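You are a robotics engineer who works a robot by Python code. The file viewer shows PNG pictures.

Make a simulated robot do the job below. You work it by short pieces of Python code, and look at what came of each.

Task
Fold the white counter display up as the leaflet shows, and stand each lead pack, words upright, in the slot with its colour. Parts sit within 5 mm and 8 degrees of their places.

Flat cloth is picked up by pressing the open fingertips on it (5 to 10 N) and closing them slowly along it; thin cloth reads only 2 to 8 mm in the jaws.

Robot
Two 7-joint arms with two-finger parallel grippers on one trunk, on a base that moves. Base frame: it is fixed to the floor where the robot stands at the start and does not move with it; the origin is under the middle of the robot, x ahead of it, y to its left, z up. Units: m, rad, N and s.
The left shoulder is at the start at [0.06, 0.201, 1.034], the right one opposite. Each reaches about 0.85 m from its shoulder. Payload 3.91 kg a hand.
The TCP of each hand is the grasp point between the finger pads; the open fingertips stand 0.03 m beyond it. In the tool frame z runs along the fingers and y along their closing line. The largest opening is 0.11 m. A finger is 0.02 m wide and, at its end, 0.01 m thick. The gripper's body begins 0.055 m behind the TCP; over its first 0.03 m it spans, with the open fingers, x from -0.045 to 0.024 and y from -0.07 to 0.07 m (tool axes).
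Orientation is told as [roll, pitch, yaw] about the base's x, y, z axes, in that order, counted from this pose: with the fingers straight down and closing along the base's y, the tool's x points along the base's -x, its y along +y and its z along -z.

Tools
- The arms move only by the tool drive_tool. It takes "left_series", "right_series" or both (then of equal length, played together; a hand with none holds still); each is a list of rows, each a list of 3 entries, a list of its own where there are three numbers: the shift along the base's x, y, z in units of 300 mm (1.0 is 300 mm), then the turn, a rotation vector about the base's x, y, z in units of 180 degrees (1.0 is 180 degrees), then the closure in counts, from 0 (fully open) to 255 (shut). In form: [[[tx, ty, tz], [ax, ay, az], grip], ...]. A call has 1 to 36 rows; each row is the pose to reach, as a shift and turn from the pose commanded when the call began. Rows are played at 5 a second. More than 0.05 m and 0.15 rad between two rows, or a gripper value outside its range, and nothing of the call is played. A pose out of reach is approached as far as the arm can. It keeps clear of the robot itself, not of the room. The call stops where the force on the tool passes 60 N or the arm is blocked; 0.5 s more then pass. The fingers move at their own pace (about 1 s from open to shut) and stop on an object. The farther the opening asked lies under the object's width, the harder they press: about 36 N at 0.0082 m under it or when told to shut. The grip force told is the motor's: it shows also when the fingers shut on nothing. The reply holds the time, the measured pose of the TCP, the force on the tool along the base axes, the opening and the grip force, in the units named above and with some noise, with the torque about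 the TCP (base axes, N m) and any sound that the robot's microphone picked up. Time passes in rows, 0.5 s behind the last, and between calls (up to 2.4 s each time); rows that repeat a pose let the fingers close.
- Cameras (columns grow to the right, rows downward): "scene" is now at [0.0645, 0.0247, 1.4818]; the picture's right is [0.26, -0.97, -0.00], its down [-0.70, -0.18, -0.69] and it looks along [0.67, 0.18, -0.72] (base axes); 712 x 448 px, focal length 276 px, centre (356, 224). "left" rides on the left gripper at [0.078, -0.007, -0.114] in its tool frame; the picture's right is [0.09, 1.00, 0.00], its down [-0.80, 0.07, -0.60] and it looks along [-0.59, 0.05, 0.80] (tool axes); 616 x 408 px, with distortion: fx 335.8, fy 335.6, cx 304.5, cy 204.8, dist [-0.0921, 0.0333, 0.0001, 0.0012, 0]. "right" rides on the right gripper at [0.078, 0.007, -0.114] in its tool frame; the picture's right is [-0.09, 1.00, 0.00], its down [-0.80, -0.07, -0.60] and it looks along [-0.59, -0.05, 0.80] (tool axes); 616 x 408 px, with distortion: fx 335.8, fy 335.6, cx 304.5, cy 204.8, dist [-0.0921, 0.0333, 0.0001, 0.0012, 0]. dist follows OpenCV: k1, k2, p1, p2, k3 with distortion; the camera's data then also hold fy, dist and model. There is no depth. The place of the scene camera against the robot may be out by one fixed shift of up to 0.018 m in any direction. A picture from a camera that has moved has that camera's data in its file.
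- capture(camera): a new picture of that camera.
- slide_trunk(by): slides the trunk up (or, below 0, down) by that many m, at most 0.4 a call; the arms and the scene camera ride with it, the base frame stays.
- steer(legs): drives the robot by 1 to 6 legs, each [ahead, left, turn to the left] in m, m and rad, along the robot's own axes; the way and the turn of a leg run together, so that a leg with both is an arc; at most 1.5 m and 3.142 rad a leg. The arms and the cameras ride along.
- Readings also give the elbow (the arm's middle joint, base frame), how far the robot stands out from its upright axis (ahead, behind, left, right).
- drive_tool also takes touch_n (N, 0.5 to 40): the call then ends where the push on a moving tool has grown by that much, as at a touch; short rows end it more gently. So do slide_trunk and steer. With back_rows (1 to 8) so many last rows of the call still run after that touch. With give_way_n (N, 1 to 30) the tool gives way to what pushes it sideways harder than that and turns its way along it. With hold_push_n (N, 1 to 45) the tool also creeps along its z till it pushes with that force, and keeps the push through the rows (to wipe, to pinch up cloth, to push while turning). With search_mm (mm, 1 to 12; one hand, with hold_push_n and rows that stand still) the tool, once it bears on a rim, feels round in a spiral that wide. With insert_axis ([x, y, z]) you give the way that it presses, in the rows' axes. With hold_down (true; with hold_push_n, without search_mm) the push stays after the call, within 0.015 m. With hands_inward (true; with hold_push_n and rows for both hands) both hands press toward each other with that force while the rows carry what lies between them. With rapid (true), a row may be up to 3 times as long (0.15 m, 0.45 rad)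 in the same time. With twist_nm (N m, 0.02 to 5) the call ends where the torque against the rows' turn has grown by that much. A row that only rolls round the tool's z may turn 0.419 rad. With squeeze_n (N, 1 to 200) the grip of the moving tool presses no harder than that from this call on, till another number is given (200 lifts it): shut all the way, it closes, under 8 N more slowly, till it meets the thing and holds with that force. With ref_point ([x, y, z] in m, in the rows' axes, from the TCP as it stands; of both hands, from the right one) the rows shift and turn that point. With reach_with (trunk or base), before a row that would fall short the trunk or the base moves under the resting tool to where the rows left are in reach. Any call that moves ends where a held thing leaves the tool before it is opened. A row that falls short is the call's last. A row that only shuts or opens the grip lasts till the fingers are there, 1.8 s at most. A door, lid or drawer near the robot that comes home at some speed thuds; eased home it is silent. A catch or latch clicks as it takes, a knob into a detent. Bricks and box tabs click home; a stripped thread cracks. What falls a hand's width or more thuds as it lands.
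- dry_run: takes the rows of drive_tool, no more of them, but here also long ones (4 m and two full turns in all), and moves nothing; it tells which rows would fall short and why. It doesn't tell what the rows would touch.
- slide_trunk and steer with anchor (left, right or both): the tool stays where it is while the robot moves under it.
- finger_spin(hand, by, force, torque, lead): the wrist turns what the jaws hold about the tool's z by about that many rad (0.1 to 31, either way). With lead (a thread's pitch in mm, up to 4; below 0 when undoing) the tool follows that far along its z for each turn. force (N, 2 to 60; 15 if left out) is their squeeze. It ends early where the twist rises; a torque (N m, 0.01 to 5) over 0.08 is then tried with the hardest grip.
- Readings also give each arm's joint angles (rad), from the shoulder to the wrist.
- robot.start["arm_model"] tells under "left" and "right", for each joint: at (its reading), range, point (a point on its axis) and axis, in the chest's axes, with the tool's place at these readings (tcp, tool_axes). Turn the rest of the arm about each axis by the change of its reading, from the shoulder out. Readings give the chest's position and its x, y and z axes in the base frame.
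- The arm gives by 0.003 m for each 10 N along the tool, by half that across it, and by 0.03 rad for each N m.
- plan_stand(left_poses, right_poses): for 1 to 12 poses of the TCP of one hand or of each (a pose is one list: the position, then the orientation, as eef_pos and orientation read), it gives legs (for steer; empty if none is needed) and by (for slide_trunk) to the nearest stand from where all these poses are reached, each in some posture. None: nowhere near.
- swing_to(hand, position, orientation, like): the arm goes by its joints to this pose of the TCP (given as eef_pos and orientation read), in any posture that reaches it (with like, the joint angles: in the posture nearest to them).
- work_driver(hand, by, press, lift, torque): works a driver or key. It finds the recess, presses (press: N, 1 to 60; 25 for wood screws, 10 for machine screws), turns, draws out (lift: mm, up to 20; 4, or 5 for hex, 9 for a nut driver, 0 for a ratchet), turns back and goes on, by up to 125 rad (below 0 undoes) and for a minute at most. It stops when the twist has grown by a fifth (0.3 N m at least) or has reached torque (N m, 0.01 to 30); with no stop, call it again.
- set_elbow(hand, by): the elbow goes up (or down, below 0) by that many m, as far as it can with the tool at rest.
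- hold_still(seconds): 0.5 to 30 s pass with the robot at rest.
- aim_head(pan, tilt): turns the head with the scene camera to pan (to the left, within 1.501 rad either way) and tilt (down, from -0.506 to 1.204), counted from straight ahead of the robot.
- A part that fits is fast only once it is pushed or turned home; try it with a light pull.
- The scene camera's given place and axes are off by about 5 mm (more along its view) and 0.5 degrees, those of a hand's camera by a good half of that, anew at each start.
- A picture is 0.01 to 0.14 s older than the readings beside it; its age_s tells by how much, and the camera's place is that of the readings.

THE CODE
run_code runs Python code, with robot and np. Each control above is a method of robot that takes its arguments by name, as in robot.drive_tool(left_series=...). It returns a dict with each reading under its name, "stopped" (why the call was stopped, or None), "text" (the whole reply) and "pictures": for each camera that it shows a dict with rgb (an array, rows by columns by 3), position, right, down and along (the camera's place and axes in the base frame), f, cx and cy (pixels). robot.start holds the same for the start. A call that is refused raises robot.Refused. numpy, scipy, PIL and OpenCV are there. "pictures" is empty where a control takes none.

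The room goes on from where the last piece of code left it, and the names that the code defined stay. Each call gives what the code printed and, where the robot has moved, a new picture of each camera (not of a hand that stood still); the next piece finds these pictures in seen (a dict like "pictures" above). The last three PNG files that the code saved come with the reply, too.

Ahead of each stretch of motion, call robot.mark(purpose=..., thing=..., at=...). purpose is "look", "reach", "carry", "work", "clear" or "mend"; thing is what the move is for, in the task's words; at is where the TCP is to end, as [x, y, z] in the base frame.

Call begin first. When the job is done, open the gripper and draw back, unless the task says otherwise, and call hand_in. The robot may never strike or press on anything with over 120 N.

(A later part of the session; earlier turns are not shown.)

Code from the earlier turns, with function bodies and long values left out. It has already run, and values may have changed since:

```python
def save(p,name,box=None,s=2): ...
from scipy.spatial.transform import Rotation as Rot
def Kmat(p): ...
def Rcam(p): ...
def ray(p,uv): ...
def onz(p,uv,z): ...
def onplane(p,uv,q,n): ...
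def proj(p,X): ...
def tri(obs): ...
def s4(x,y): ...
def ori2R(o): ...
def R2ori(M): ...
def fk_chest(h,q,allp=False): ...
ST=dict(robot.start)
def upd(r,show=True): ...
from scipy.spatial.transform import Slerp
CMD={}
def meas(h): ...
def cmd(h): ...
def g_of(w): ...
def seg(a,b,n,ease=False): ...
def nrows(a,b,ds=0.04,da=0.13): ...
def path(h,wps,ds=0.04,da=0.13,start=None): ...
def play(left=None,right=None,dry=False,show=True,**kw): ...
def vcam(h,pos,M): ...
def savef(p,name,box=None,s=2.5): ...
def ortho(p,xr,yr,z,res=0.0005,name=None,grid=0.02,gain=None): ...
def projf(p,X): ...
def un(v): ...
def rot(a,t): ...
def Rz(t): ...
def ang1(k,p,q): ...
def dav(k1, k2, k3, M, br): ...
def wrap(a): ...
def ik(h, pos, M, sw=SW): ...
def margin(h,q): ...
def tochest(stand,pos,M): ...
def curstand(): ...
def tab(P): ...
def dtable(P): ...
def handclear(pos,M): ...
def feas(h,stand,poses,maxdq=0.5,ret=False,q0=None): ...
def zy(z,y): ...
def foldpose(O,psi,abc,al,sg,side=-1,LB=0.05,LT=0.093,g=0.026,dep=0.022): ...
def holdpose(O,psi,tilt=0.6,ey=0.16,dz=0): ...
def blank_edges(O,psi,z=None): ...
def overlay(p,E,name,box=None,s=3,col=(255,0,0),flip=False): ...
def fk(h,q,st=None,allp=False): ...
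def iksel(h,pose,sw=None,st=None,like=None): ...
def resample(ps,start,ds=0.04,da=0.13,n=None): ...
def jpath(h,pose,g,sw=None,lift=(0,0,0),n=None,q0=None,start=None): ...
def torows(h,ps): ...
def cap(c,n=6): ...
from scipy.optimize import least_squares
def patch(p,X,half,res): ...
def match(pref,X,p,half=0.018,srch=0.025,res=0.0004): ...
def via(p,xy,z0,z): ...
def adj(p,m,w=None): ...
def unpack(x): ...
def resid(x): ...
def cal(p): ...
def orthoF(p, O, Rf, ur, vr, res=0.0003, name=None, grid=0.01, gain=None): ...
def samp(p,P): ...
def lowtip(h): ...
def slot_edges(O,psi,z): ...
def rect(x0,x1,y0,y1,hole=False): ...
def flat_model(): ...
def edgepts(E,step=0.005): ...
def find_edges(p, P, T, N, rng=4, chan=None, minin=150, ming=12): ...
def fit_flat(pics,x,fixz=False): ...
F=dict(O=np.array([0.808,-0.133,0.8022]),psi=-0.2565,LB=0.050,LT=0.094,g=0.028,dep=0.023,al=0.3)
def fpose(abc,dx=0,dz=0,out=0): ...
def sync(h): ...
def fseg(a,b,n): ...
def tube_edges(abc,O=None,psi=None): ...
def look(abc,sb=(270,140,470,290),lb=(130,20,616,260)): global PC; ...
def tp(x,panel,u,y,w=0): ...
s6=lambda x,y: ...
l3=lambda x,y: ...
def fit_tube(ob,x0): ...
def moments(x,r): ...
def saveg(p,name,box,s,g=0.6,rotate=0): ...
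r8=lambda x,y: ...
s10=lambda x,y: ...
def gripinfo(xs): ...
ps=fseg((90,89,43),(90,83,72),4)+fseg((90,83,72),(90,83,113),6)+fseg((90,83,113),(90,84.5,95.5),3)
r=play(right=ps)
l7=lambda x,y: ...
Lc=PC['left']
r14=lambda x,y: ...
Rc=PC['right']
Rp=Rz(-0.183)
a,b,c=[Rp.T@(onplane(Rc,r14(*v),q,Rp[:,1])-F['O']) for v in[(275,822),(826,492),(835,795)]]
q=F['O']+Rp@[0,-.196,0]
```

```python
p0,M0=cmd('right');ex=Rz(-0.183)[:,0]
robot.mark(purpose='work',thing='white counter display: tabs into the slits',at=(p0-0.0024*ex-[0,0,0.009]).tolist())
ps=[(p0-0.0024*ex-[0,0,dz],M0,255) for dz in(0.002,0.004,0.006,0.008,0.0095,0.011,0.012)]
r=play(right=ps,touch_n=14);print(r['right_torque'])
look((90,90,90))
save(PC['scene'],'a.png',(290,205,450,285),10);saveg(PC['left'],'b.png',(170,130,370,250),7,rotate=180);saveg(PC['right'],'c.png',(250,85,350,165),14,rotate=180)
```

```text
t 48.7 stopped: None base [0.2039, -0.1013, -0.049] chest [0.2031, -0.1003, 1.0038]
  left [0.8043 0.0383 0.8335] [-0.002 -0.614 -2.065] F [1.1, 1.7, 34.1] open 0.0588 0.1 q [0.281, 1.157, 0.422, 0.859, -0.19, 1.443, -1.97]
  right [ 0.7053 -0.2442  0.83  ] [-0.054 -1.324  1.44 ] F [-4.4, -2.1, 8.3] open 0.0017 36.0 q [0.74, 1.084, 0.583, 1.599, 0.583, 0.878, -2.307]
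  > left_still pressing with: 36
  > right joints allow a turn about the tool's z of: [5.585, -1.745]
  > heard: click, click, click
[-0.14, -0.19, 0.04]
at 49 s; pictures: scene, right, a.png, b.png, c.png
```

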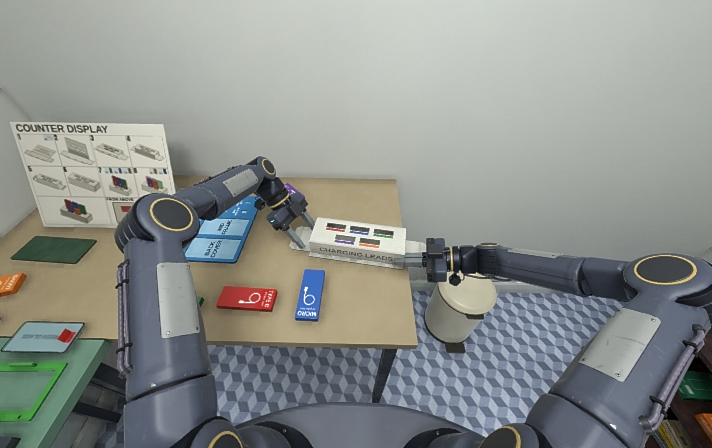

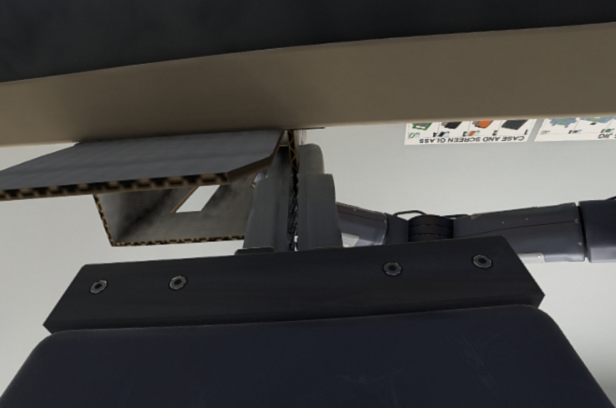

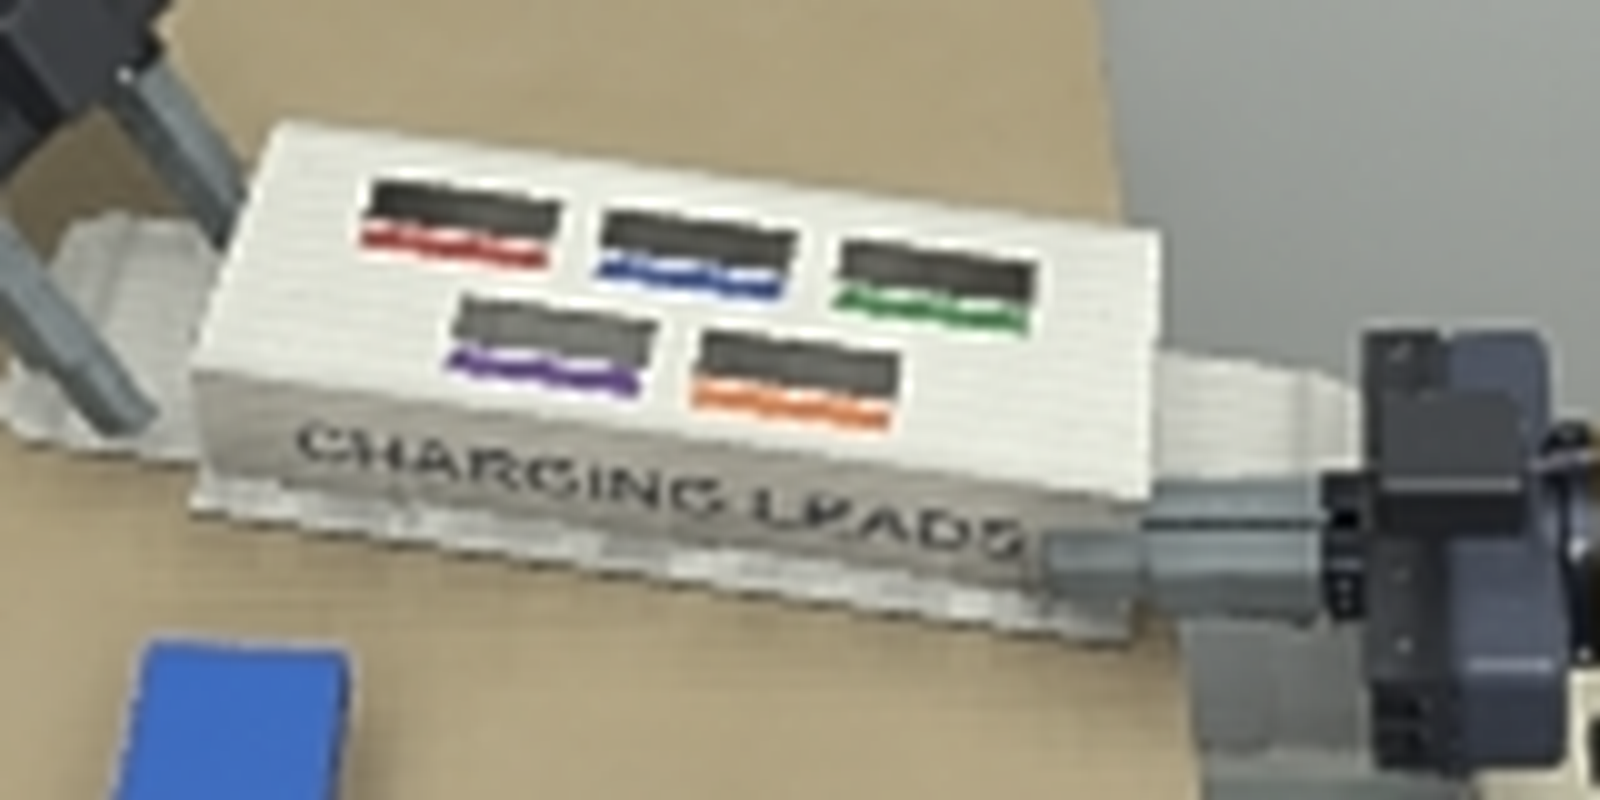

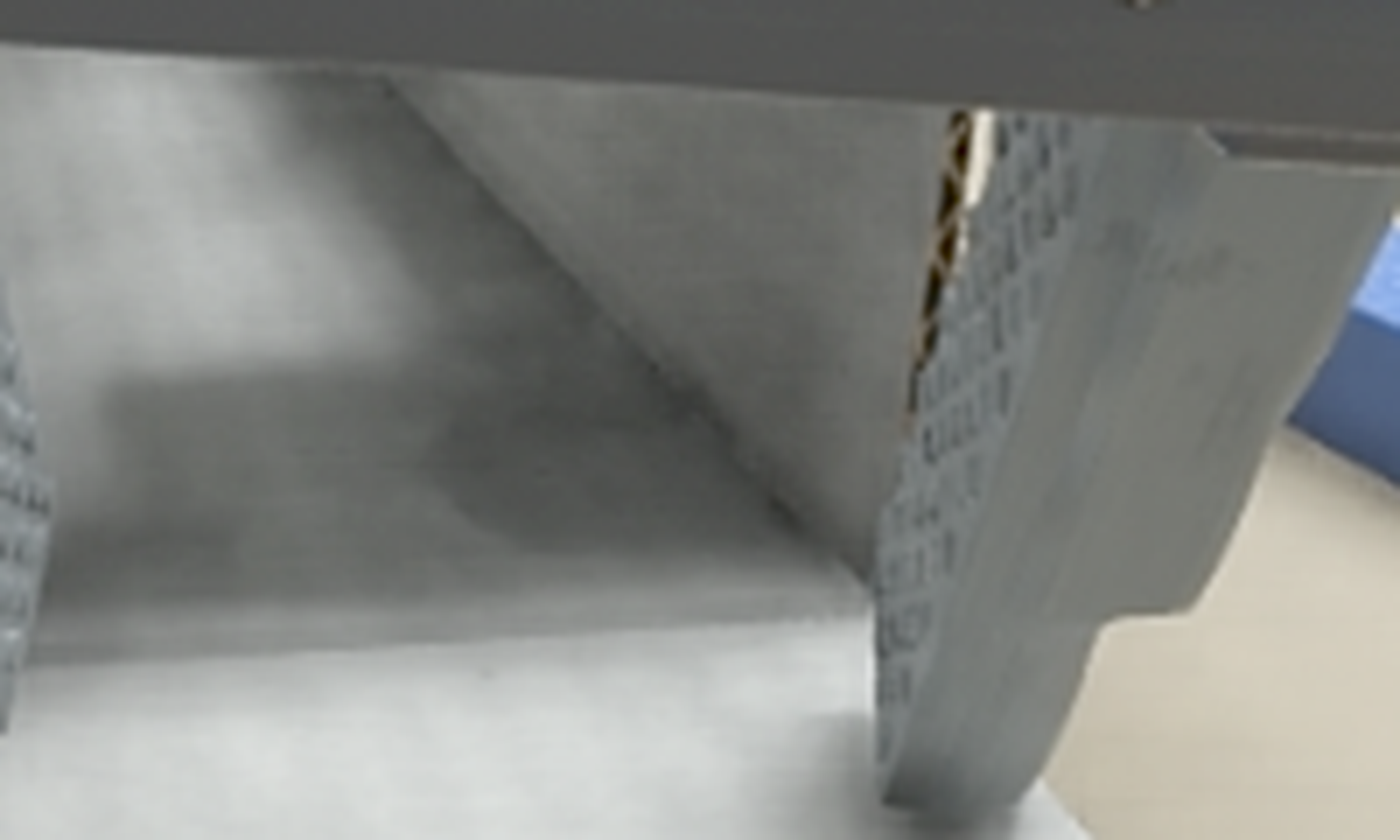

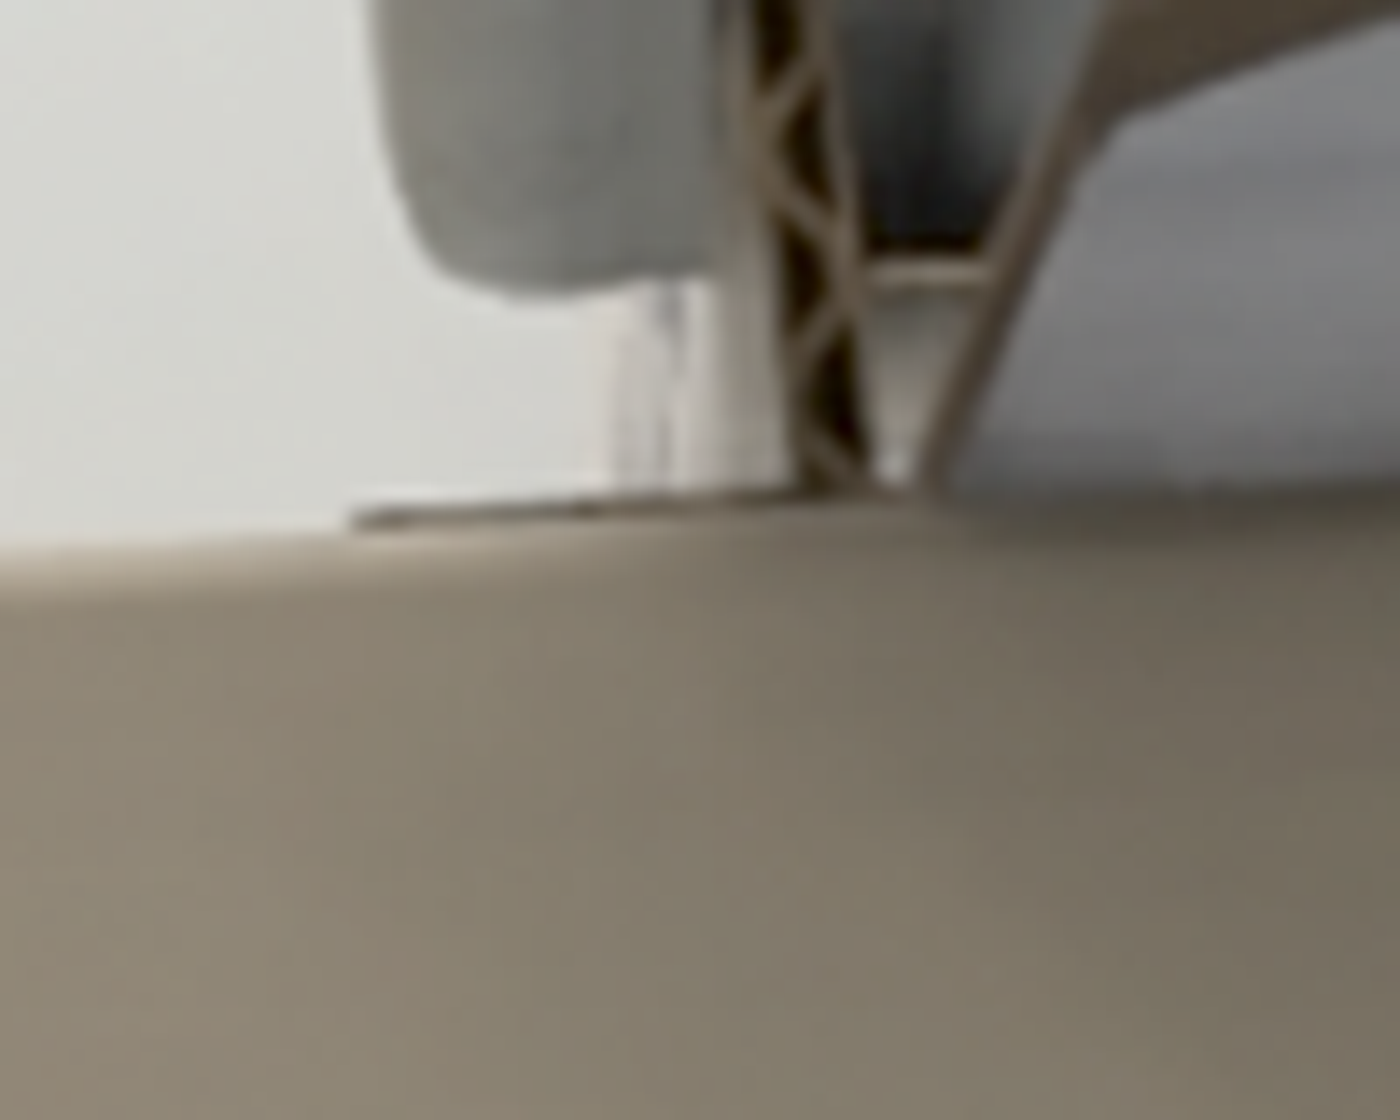

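```python
BO=np.array([0.8232,-0.1284,0.8012]);BR=Rz(-0.183)
LE=0.0465
def kpose(s,e,k,BO=None,BR=None,beta=0.35,sK=0.013,out=0,xx=-0.05):
    BO=globals()['BO'] if BO is None else BO;BR=globals()['BR'] if BR is None else BR
    Dd=lambda f:np.array([0,s*np.cos(np.radians(f)),np.sin(np.radians(f))])
    tip=np.array([xx,s*0.1315,0])+LE*Dd(e)+sK*Dd(e+k);z=-Dd(e+k)*np.cos(beta)+[np.sin(beta),0,0];M=zy(z,s*Dd(e+k-90))
    return BO+BR@(tip-(0.03+out)*z),BR@M
def tilted(th):
    piv=BO+BR@[0,-0.13,0];Rr=rot(BR[:,0],th);t=piv-Rr@piv+[0,0,0.03*th];return Rr,t
TH=0.25;Rr,tt=tilted(TH)
gl=kpose(1,0,0,Rr@BO+tt,Rr@BR);print(gl)
seq=[]
for u in np.linspace(0,1,15):
    Rr_,t_=tilted(TH*max(0,1-u*1.3));seq.append(kpose(1,14*min(1,u*1.3),116*u,Rr_@BO+t_,Rr_@BR))
s,Q=feas('left',curstand(),seq,ret=True);print(s,Q[::3].round(2),[round(float(handclear(*p)),3) for p in seq])
prel=kpose(1,0,0,Rr@BO+tt,Rr@BR,out=0.022)
pL,ML=meas('left');CMD.pop('left',None)
pl=path('left',[(pL+[0.005,0.03,0.035],ML,None),(prel[0]+[0,0.01,0.03],Slerp([0,1],Rot.from_matrix([ML,prel[1]]))(0.5).as_matrix(),g_of(0.03)),(*prel,g_of(0.024))])
print(len(pl),[round(float(handclear(p[0],p[1])),3) for p in pl])
pR,MR=cmd('right');pR=pR+[0,0,0.002];print(handclear(Rr@pR+tt,Rr@MR))
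play(left=pl+[(*p,255) for p in seq],right=[(Rr@pR+tt,Rr@MR,255)],dry=True);
```

```text
(array([0.8018, 0.0874, 0.8951]), array([[-0.9841,  0.045 ,  0.1715],
       [-0.1557,  0.2433, -0.9574],
       [-0.0848, -0.9689, -0.2324]]))
0.8320195673596945 [[ 0.91  1.22  1.03  1.22  0.06  1.08 -0.28 72.  ]
 [ 0.8   0.99  0.89  1.34 -0.14  0.91 -0.19 60.  ]
 [ 0.58  0.82  0.69  1.47 -0.46  0.75  0.07 48.  ]
 [ 0.23  0.76  0.41  1.57 -0.92  0.71  0.51 36.  ]
 [-0.15  0.85  0.1   1.59 -1.26  0.86  0.88 24.  ]] [0.039, 0.047, 0.055, 0.064, 0.074, 0.082, 0.09, 0.098, 0.103, 0.108, 0.094, 0.076, 0.063, 0.048, 0.033]
18 [0.076, 0.093, 0.09, 0.088, 0.087, 0.087, 0.088, 0.09, 0.093, 0.097, 0.088, 0.079, 0.071, 0.063, 0.057, 0.051, 0.047, 0.044]
0.04271553863309245
every row is in reach
at 49 s; pictures: scene
```

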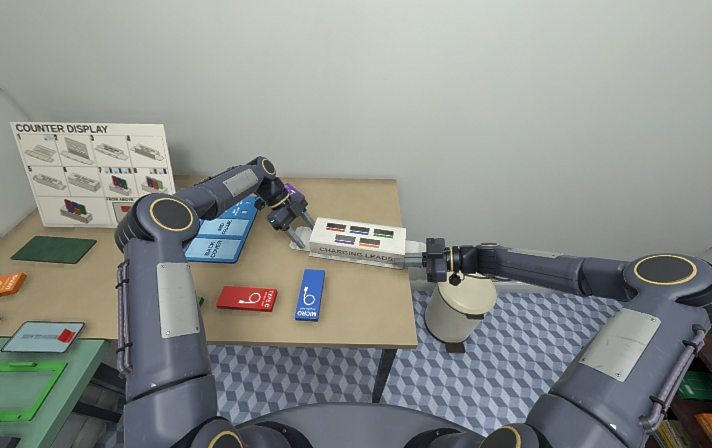

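```python
BETA=0.2
prel=kpose(1,0,0,Rr@BO+tt,Rr@BR,out=0.022,beta=BETA)
pl=path('left',[(pL+[0.004,0.012,0.022],ML,None),(prel[0]+[0,0.008,0.012],Slerp([0,1],Rot.from_matrix([ML,prel[1]]))(0.5).as_matrix(),g_of(0.024)),(*prel,g_of(0.024))])
print([round(float(handclear(p[0],p[1])),3) for p in pl])
pr=[(pR,MR,255)]*(len(pl)-7)
for u in np.linspace(0,1,8)[1:]:
    a,b=tilted(TH*u*u*(3-2*u));pr.append((a@pR+b,a@MR,255))
robot.mark(purpose='reach',thing='white counter display: left tuck',at=gl[0].tolist())
r=play(left=pl,right=pr);print(r['right_torque'])
def flap_edges(s,e,k,O,Rb):
    Dd=lambda f:np.array([0,s*np.cos(np.radians(f)),np.sin(np.radians(f))]);X=np.array([1.,0,0]);H=np.array([0,s*.1315,0]);K=H+LE*Dd(e)
    p=[H-.002*X,K-.002*X,K-.002*X+.006*Dd(e+k),K-.0105*X+.02*Dd(e+k),K-.0835*X+.02*Dd(e+k),K-.092*X+.006*Dd(e+k),K-.092*X,H-.092*X]
    return np.array(list(zip(p,p[1:]))+[(p[1],p[6])])@Rb.T+O
def box_edges(O,Rb,l=(0,0),r=(0,0),sh=0):
    return np.r_[tube_edges((90+sh,90-sh,90+sh),np.zeros(3),0)@Rb.T+O,flap_edges(1,*l,O,Rb),flap_edges(-1,*r,O,Rb)]
def caps():
    global PC
    PC={c:cal(cap(c)) for c in('scene','left','right')};return PC
caps();E=box_edges(Rr@BO+tt,Rr@BR)
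overlay(PC['scene'],E,'a.png',(240,170,450,290),7);overlay(PC['left'],E,'b.png',(130,0,480,260),4)
```

```text
[0.08, 0.078, 0.076, 0.075, 0.075, 0.076, 0.078, 0.081, 0.082, 0.074, 0.067, 0.061, 0.056, 0.052, 0.049, 0.047, 0.046]
!! left off by 0.0179 0.025
t 52.9 stopped: None base [0.2039, -0.1013, -0.049] chest [0.2064, -0.0992, 1.0032]
  left [0.8048 0.1106 0.8829] [-1.349 -0.053  0.003] F [0.2, -0.5, -0.9] open 0.0241 0.1 q [0.637, 1.119, 0.436, 0.986, 0.552, 1.457, -0.548]
  right [ 0.7063 -0.2517  0.8333] [ 3.134 -1.563 -1.758] F [-0.3, -0.5, -0.4] open 0.0017 35.5 q [0.843, 1.232, 0.661, 1.532, 0.628, 1.033, -2.391]
  > left joints allow a turn about the tool's z of: [2.967, -3.665]
  > right joints allow a turn about the tool's z of: [5.76, -1.571]
[-0.04, 0.03, 0.03]
at 53 s; pictures: scene, right, left, a.png, b.png
```

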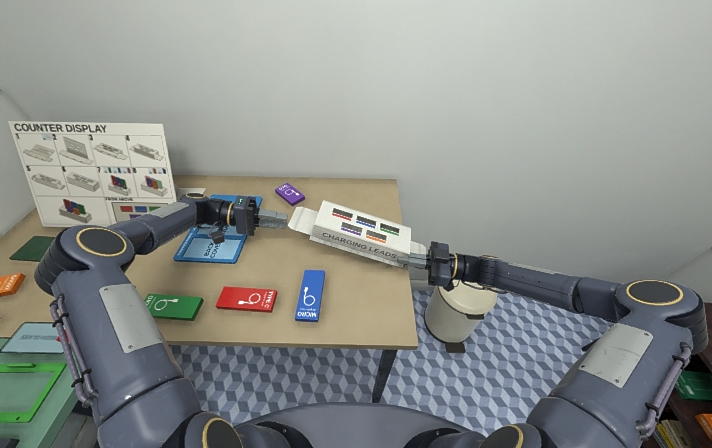

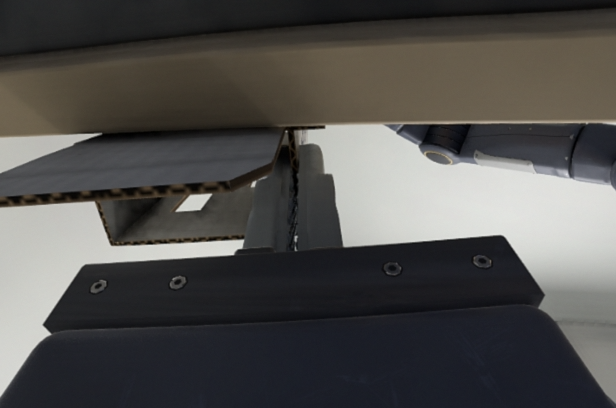

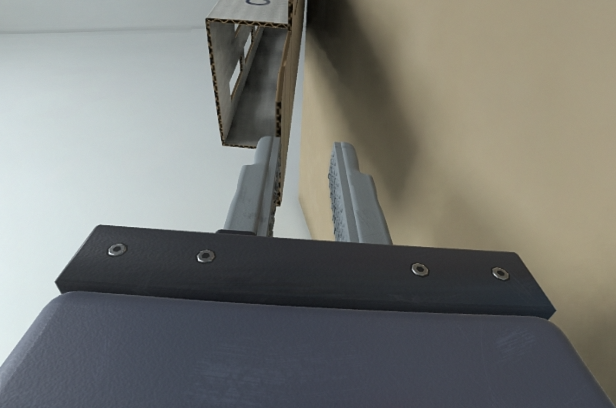

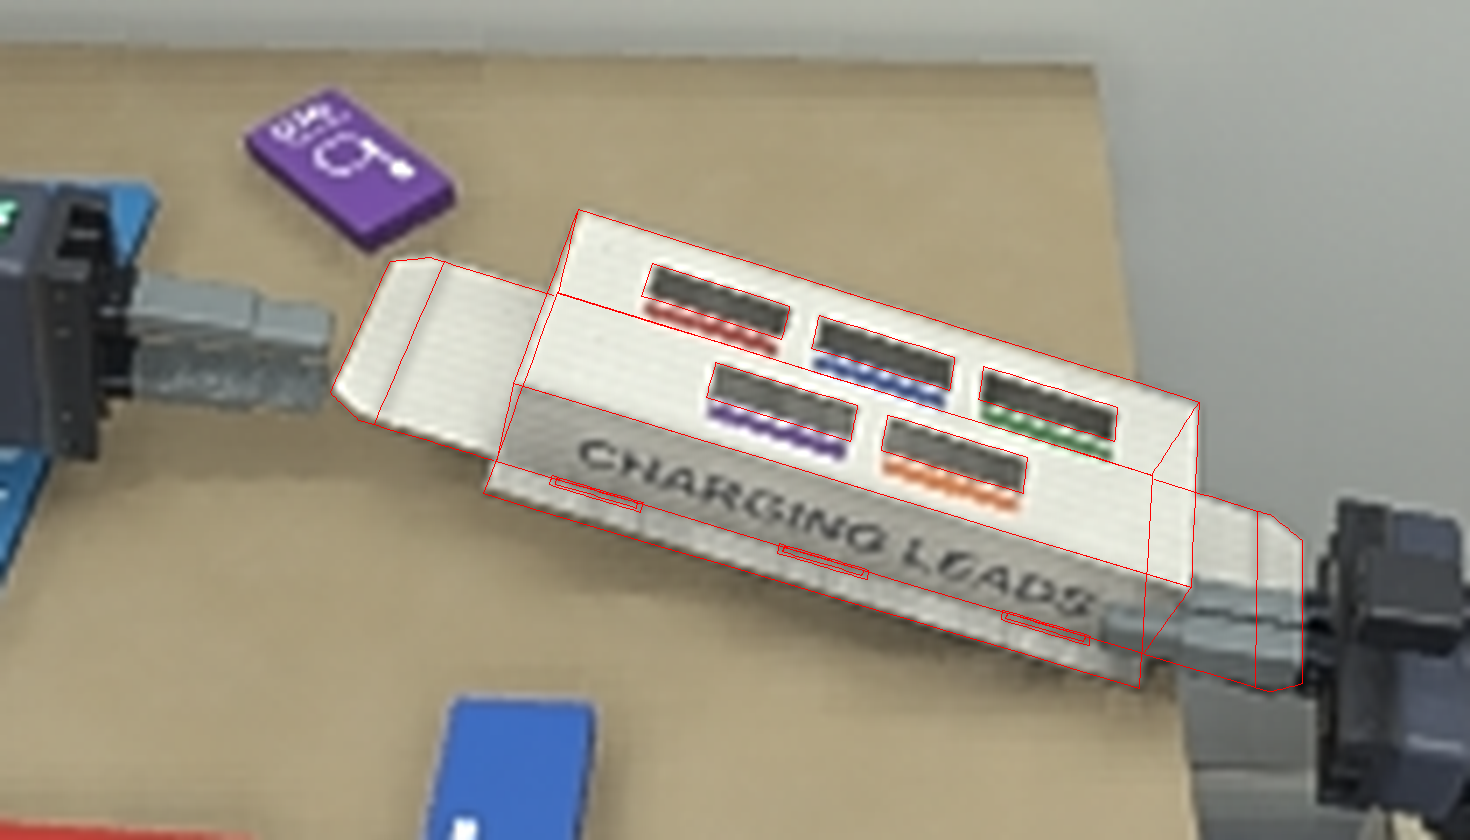

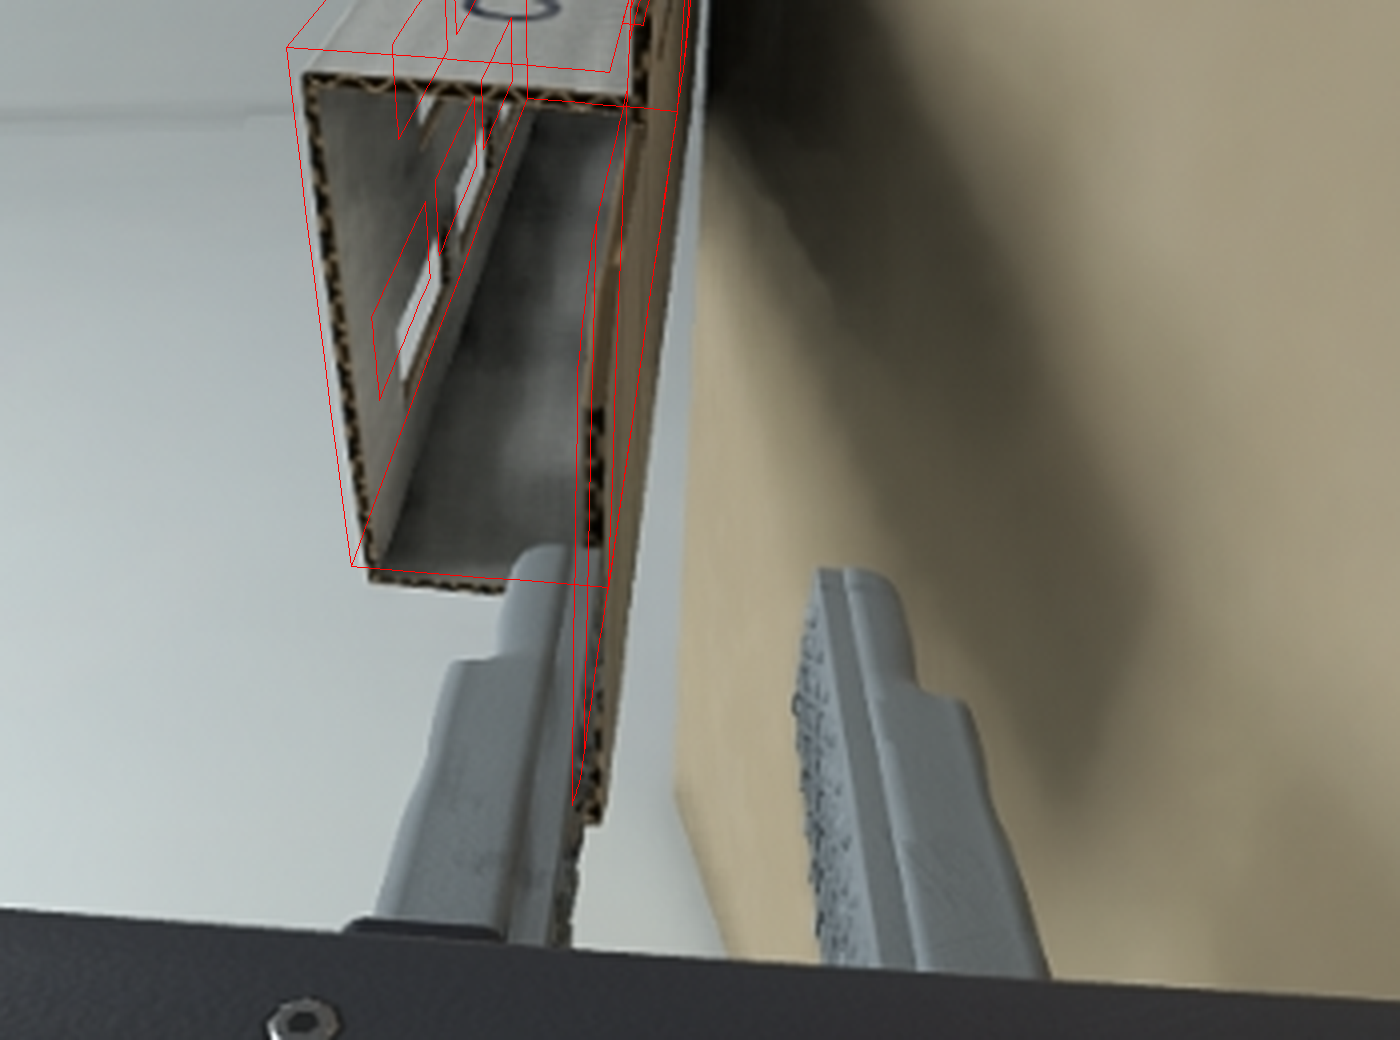

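```python
l4=lambda x,y:(130+x/4-.5,y/4-.5)
O_,R_=Rr@BO+tt,Rr@BR
pts=np.array([(-.094,.13,.05),(0,.13,.05),(-.0944,.13,.002),(-.0835,.1975,0),(-.0105,.1975,0)]);uv=np.array([l4(*v) for v in[(311,81),(374,576),(628,104),(594,409),(593,823)]])
s=least_squares(lambda x:np.r_[(projf(PC['left'],(pts@Rot.from_rotvec(x[3:]).as_matrix().T+x[:3])@R_.T+O_)-uv).ravel(),x[3:]/0.02],np.zeros(6),x_scale=0.001);print(s.x,s.fun.round(1))
dL=(pts[3:].mean(0)@Rot.from_rotvec(s.x[3:]).as_matrix().T+s.x[:3])-pts[3:].mean(0);print(dL,ST['left_elbow'])
q=O_+R_@[0,.13+dL[1],0];print([R_.T@(onplane(PC['left'],l4(*v),q,R_[:,1])-O_) for v in[(311,81),(374,576),(628,104),(640,105)]])
```

```text
[ 0.0021 -0.0024 -0.0045  0.0092  0.0087 -0.019 ] [-0.4  0.2 -0.   1.   0.7 -0.4  0.3  0.1 -0.7 -0.8  0.5  0.4 -1. ]
[ 0.0059 -0.0016 -0.0023] [0.5284, 0.3089, 1.0829]
[array([-0.089 ,  0.1284,  0.0473]), array([0.003 , 0.1284, 0.0461]), array([-0.0892,  0.1284, -0.    ]), array([-0.0892,  0.1284, -0.0018])]
at 53 s; pictures: none, as the robot has not moved
```

```python
sync('left')
OL=O_+R_@dL
a=kpose(1,0,0,OL,R_,beta=BETA,out=0.016);b=kpose(1,0,0,OL,R_,beta=BETA,sK=0.0115)
r=play(left=path('left',[(*a,None,0.01),(*b,None,0.01)])+[(*b,255)],show=False);print(ST['left_opening'],ST['left_contact_force'],ST['right_contact_force'],meas('left')[0]-b[0])
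assert 0.001<ST['left_opening']<0.004
pl=[];pr=[]
for u in np.linspace(0,1,15)[1:]:
    w=max(0,1-u*1.15);w=w*w*(3-2*w);a_,t_=tilted(TH*w)
    pl.append((*kpose(1,2*u,110*u,a_@BO+t_+a_@BR@(dL*[1,1,w]),a_@BR,beta=BETA,sK=0.0115),255));pr.append((a_@pR+t_,a_@MR,255))
robot.mark(purpose='work',thing='white counter display: left tuck up',at=pl[-1][0].tolist())
r=play(left=pl,right=pr);print(r['left_torque'],r['right_torque'])
caps();E=box_edges(BO+BR@(dL*[1,1,0]),BR,l=(2,110))
overlay(PC['scene'],E,'a.png',(240,170,450,290),7);overlay(PC['left'],E,'b.png',(130,0,480,260),4)
```

```text
> left joints allow a turn about the tool's z of: [3.142, -3.665]
0.0016 [0.1, 0.6, -0.7] [-0.4, 0.1, -0.4] [ 0.0016 -0.0012  0.001 ]
t 58.1 stopped: None base [0.2039, -0.1012, -0.049] chest [0.2051, -0.0989, 1.0043]
  left [0.8034 0.0398 0.8423] [ 0.403 -0.193 -0.265] F [-0.5, 3.6, -0.3] open 0.0016 36.4 q [-0.536, 0.984, -0.517, 1.431, -0.483, 0.74, 0.38]
  right [ 0.7065 -0.2474  0.8305] [-0.034 -1.329  1.411] F [-0.2, -3.9, 7.2] open 0.0025 36.3 q [0.744, 1.079, 0.578, 1.602, 0.6, 0.883, -2.318]
  > left joints allow a turn about the tool's z of: [3.665, -3.491]
  > right joints allow a turn about the tool's z of: [5.585, -1.92]
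[0.06, -0.22, -0.29] [-0.18, -0.21, -0.09]
at 58 s; pictures: scene, right, left, a.png, b.png
```

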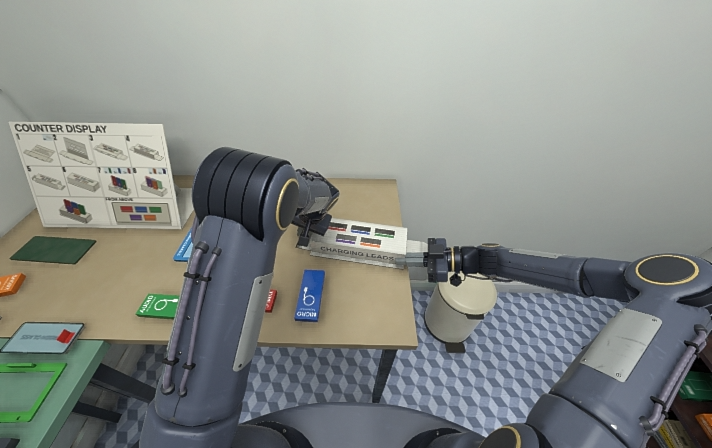

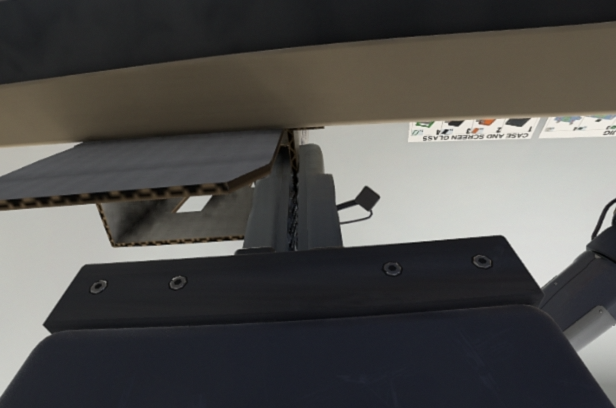

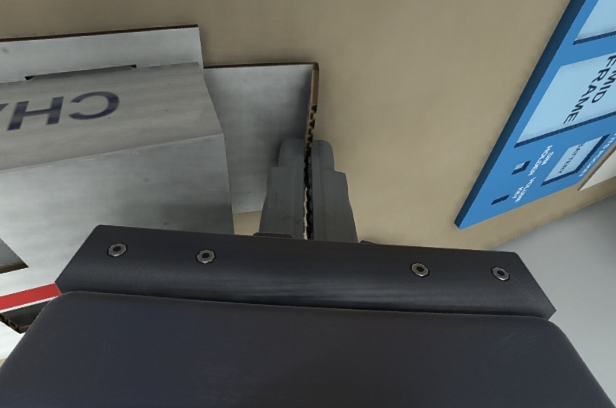

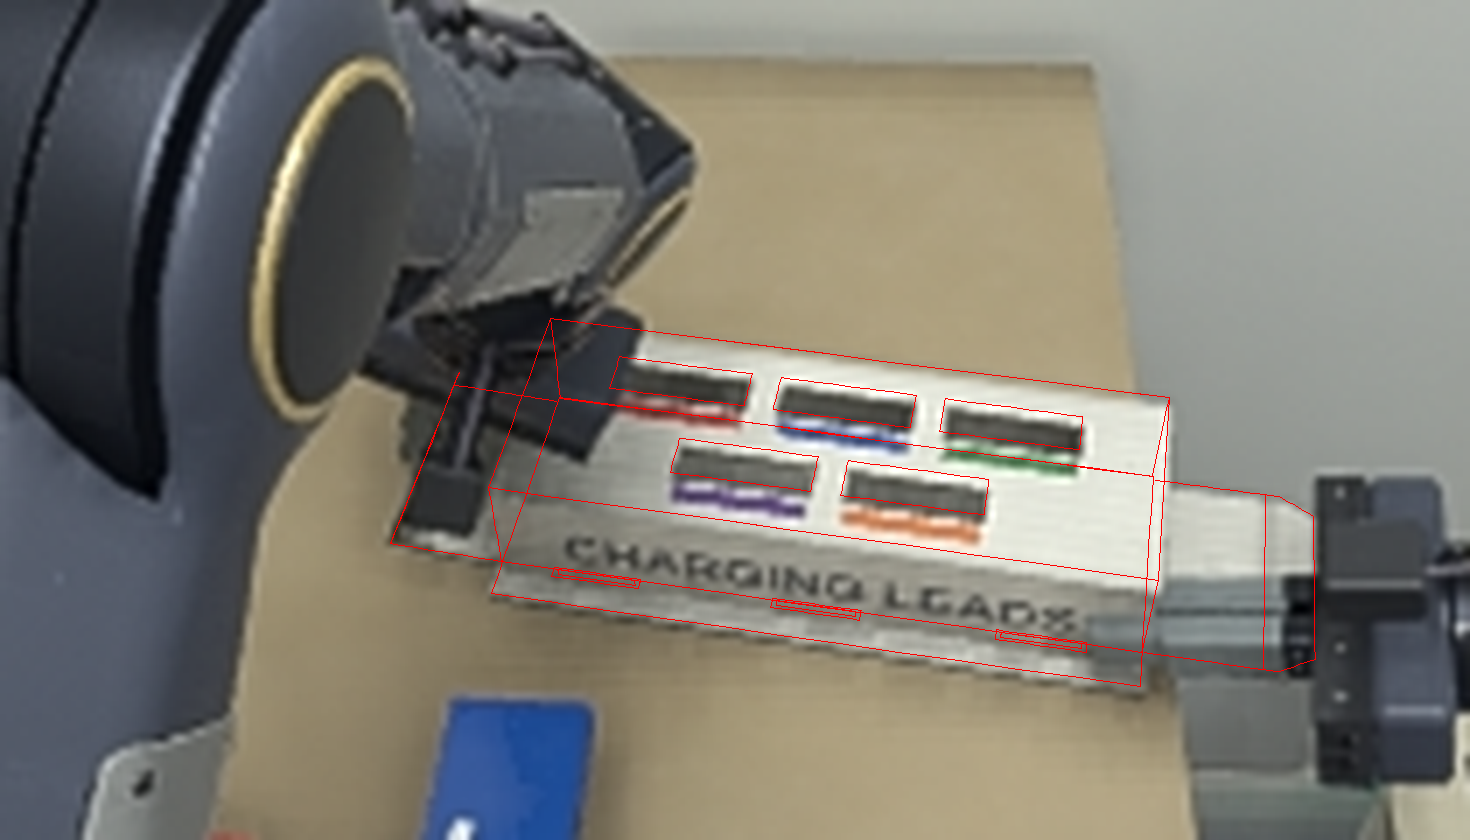

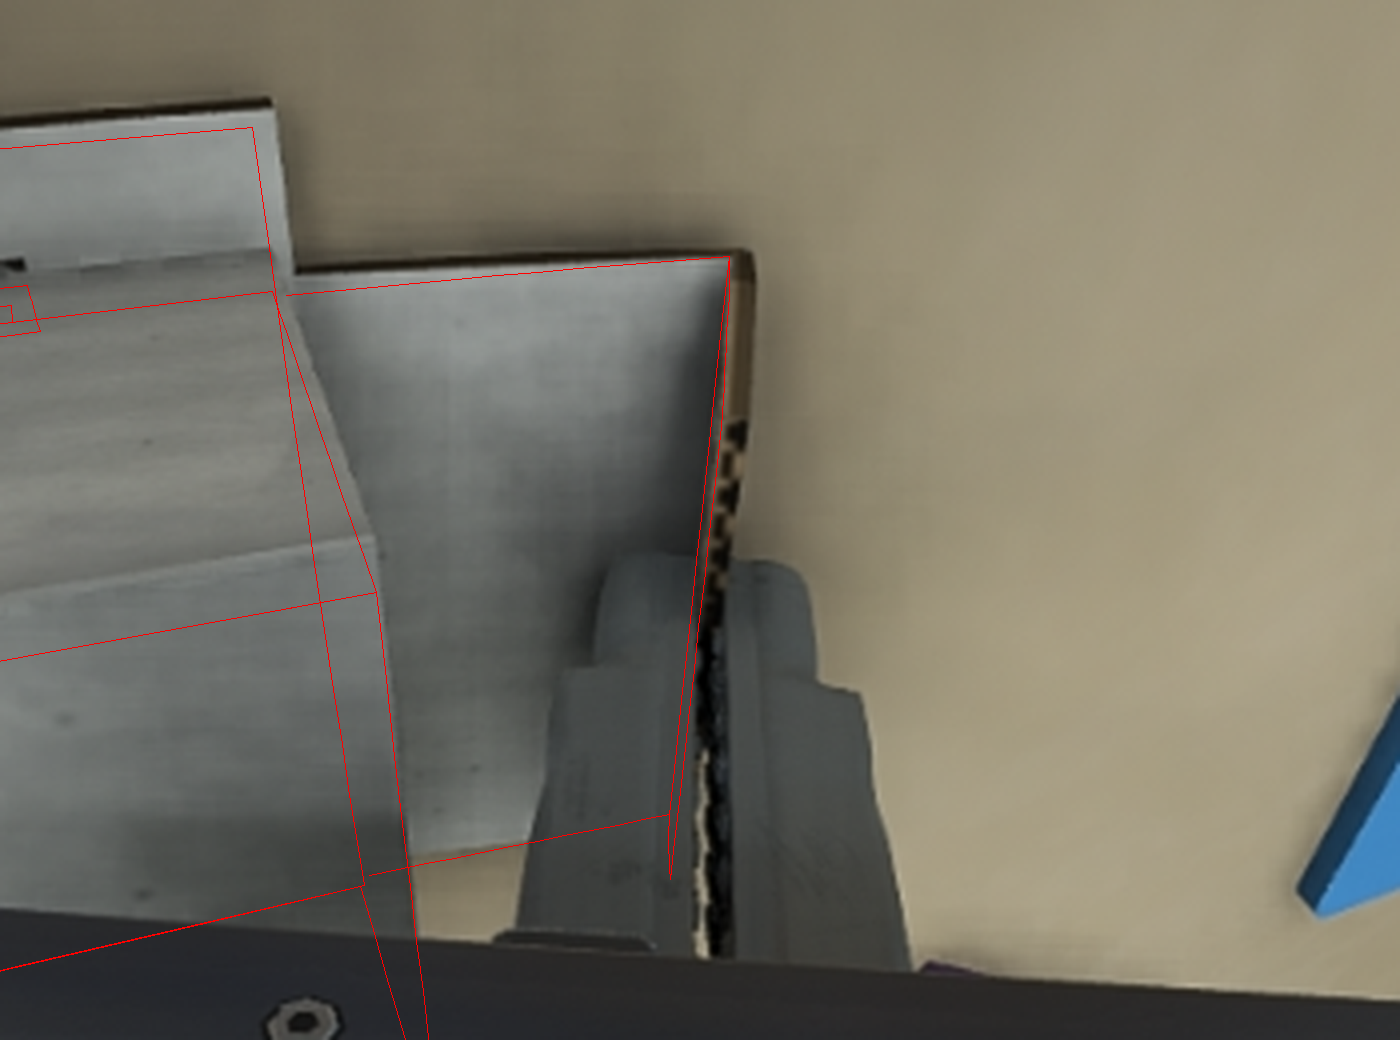

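```python
OLt=BO+BR@(dL*[1,1,0])
def kseg(s,a,b,n,g,O,**kw): return [(*kpose(s,*(np.array(a)+(np.array(b)-np.array(a))*t),O,BR,beta=BETA,sK=0.0115,**kw),g) for t in np.linspace(0,1,n+1)[1:]]
pl=kseg(1,(2,110),(20,88),2,255,OLt)+kseg(1,(20,88),(42,78),3,255,OLt)+kseg(1,(42,78),(26,78),3,g_of(0.016),OLt)
pl+=[(*kpose(1,24,78,OLt,BR,beta=BETA,sK=0.0115,out=0.003),g_of(0.016)),(*kpose(1,24,74,OLt,BR,beta=BETA,sK=0.0115,out=0.014),g_of(0.016)),(*kpose(1,24,68,OLt,BR,beta=BETA,sK=0.0115,out=0.036),g_of(0.016))]
r=play(left=pl);caps();E=box_edges(BO+BR@[0.002,0,0],BR,l=(20,85))
overlay(PC['scene'],E,'a.png',(240,170,450,290),7);overlay(PC['left'],E,'b.png',(130,0,480,260),4)
```

```text
t 61.4 stopped: None base [0.2039, -0.1013, -0.049] chest [0.2053, -0.0988, 1.0043]
  left [0.7973 0.0498 0.8962] [ 0.041 -0.195 -0.187] F [0.2, -0.3, -1.0] open 0.0157 0.1 q [-0.293, 0.754, -0.276, 1.415, -0.257, 0.836, 0.091]
  right [ 0.7068 -0.2471  0.8293] [-0.036 -1.336  1.411] F [-0.2, -1.6, 5.3] open 0.0025 35.9 q [0.745, 1.082, 0.579, 1.604, 0.604, 0.883, -2.321]
  > left joints allow a turn about the tool's z of: [3.491, -3.665]
at 61 s; pictures: scene, left, a.png, b.png
```

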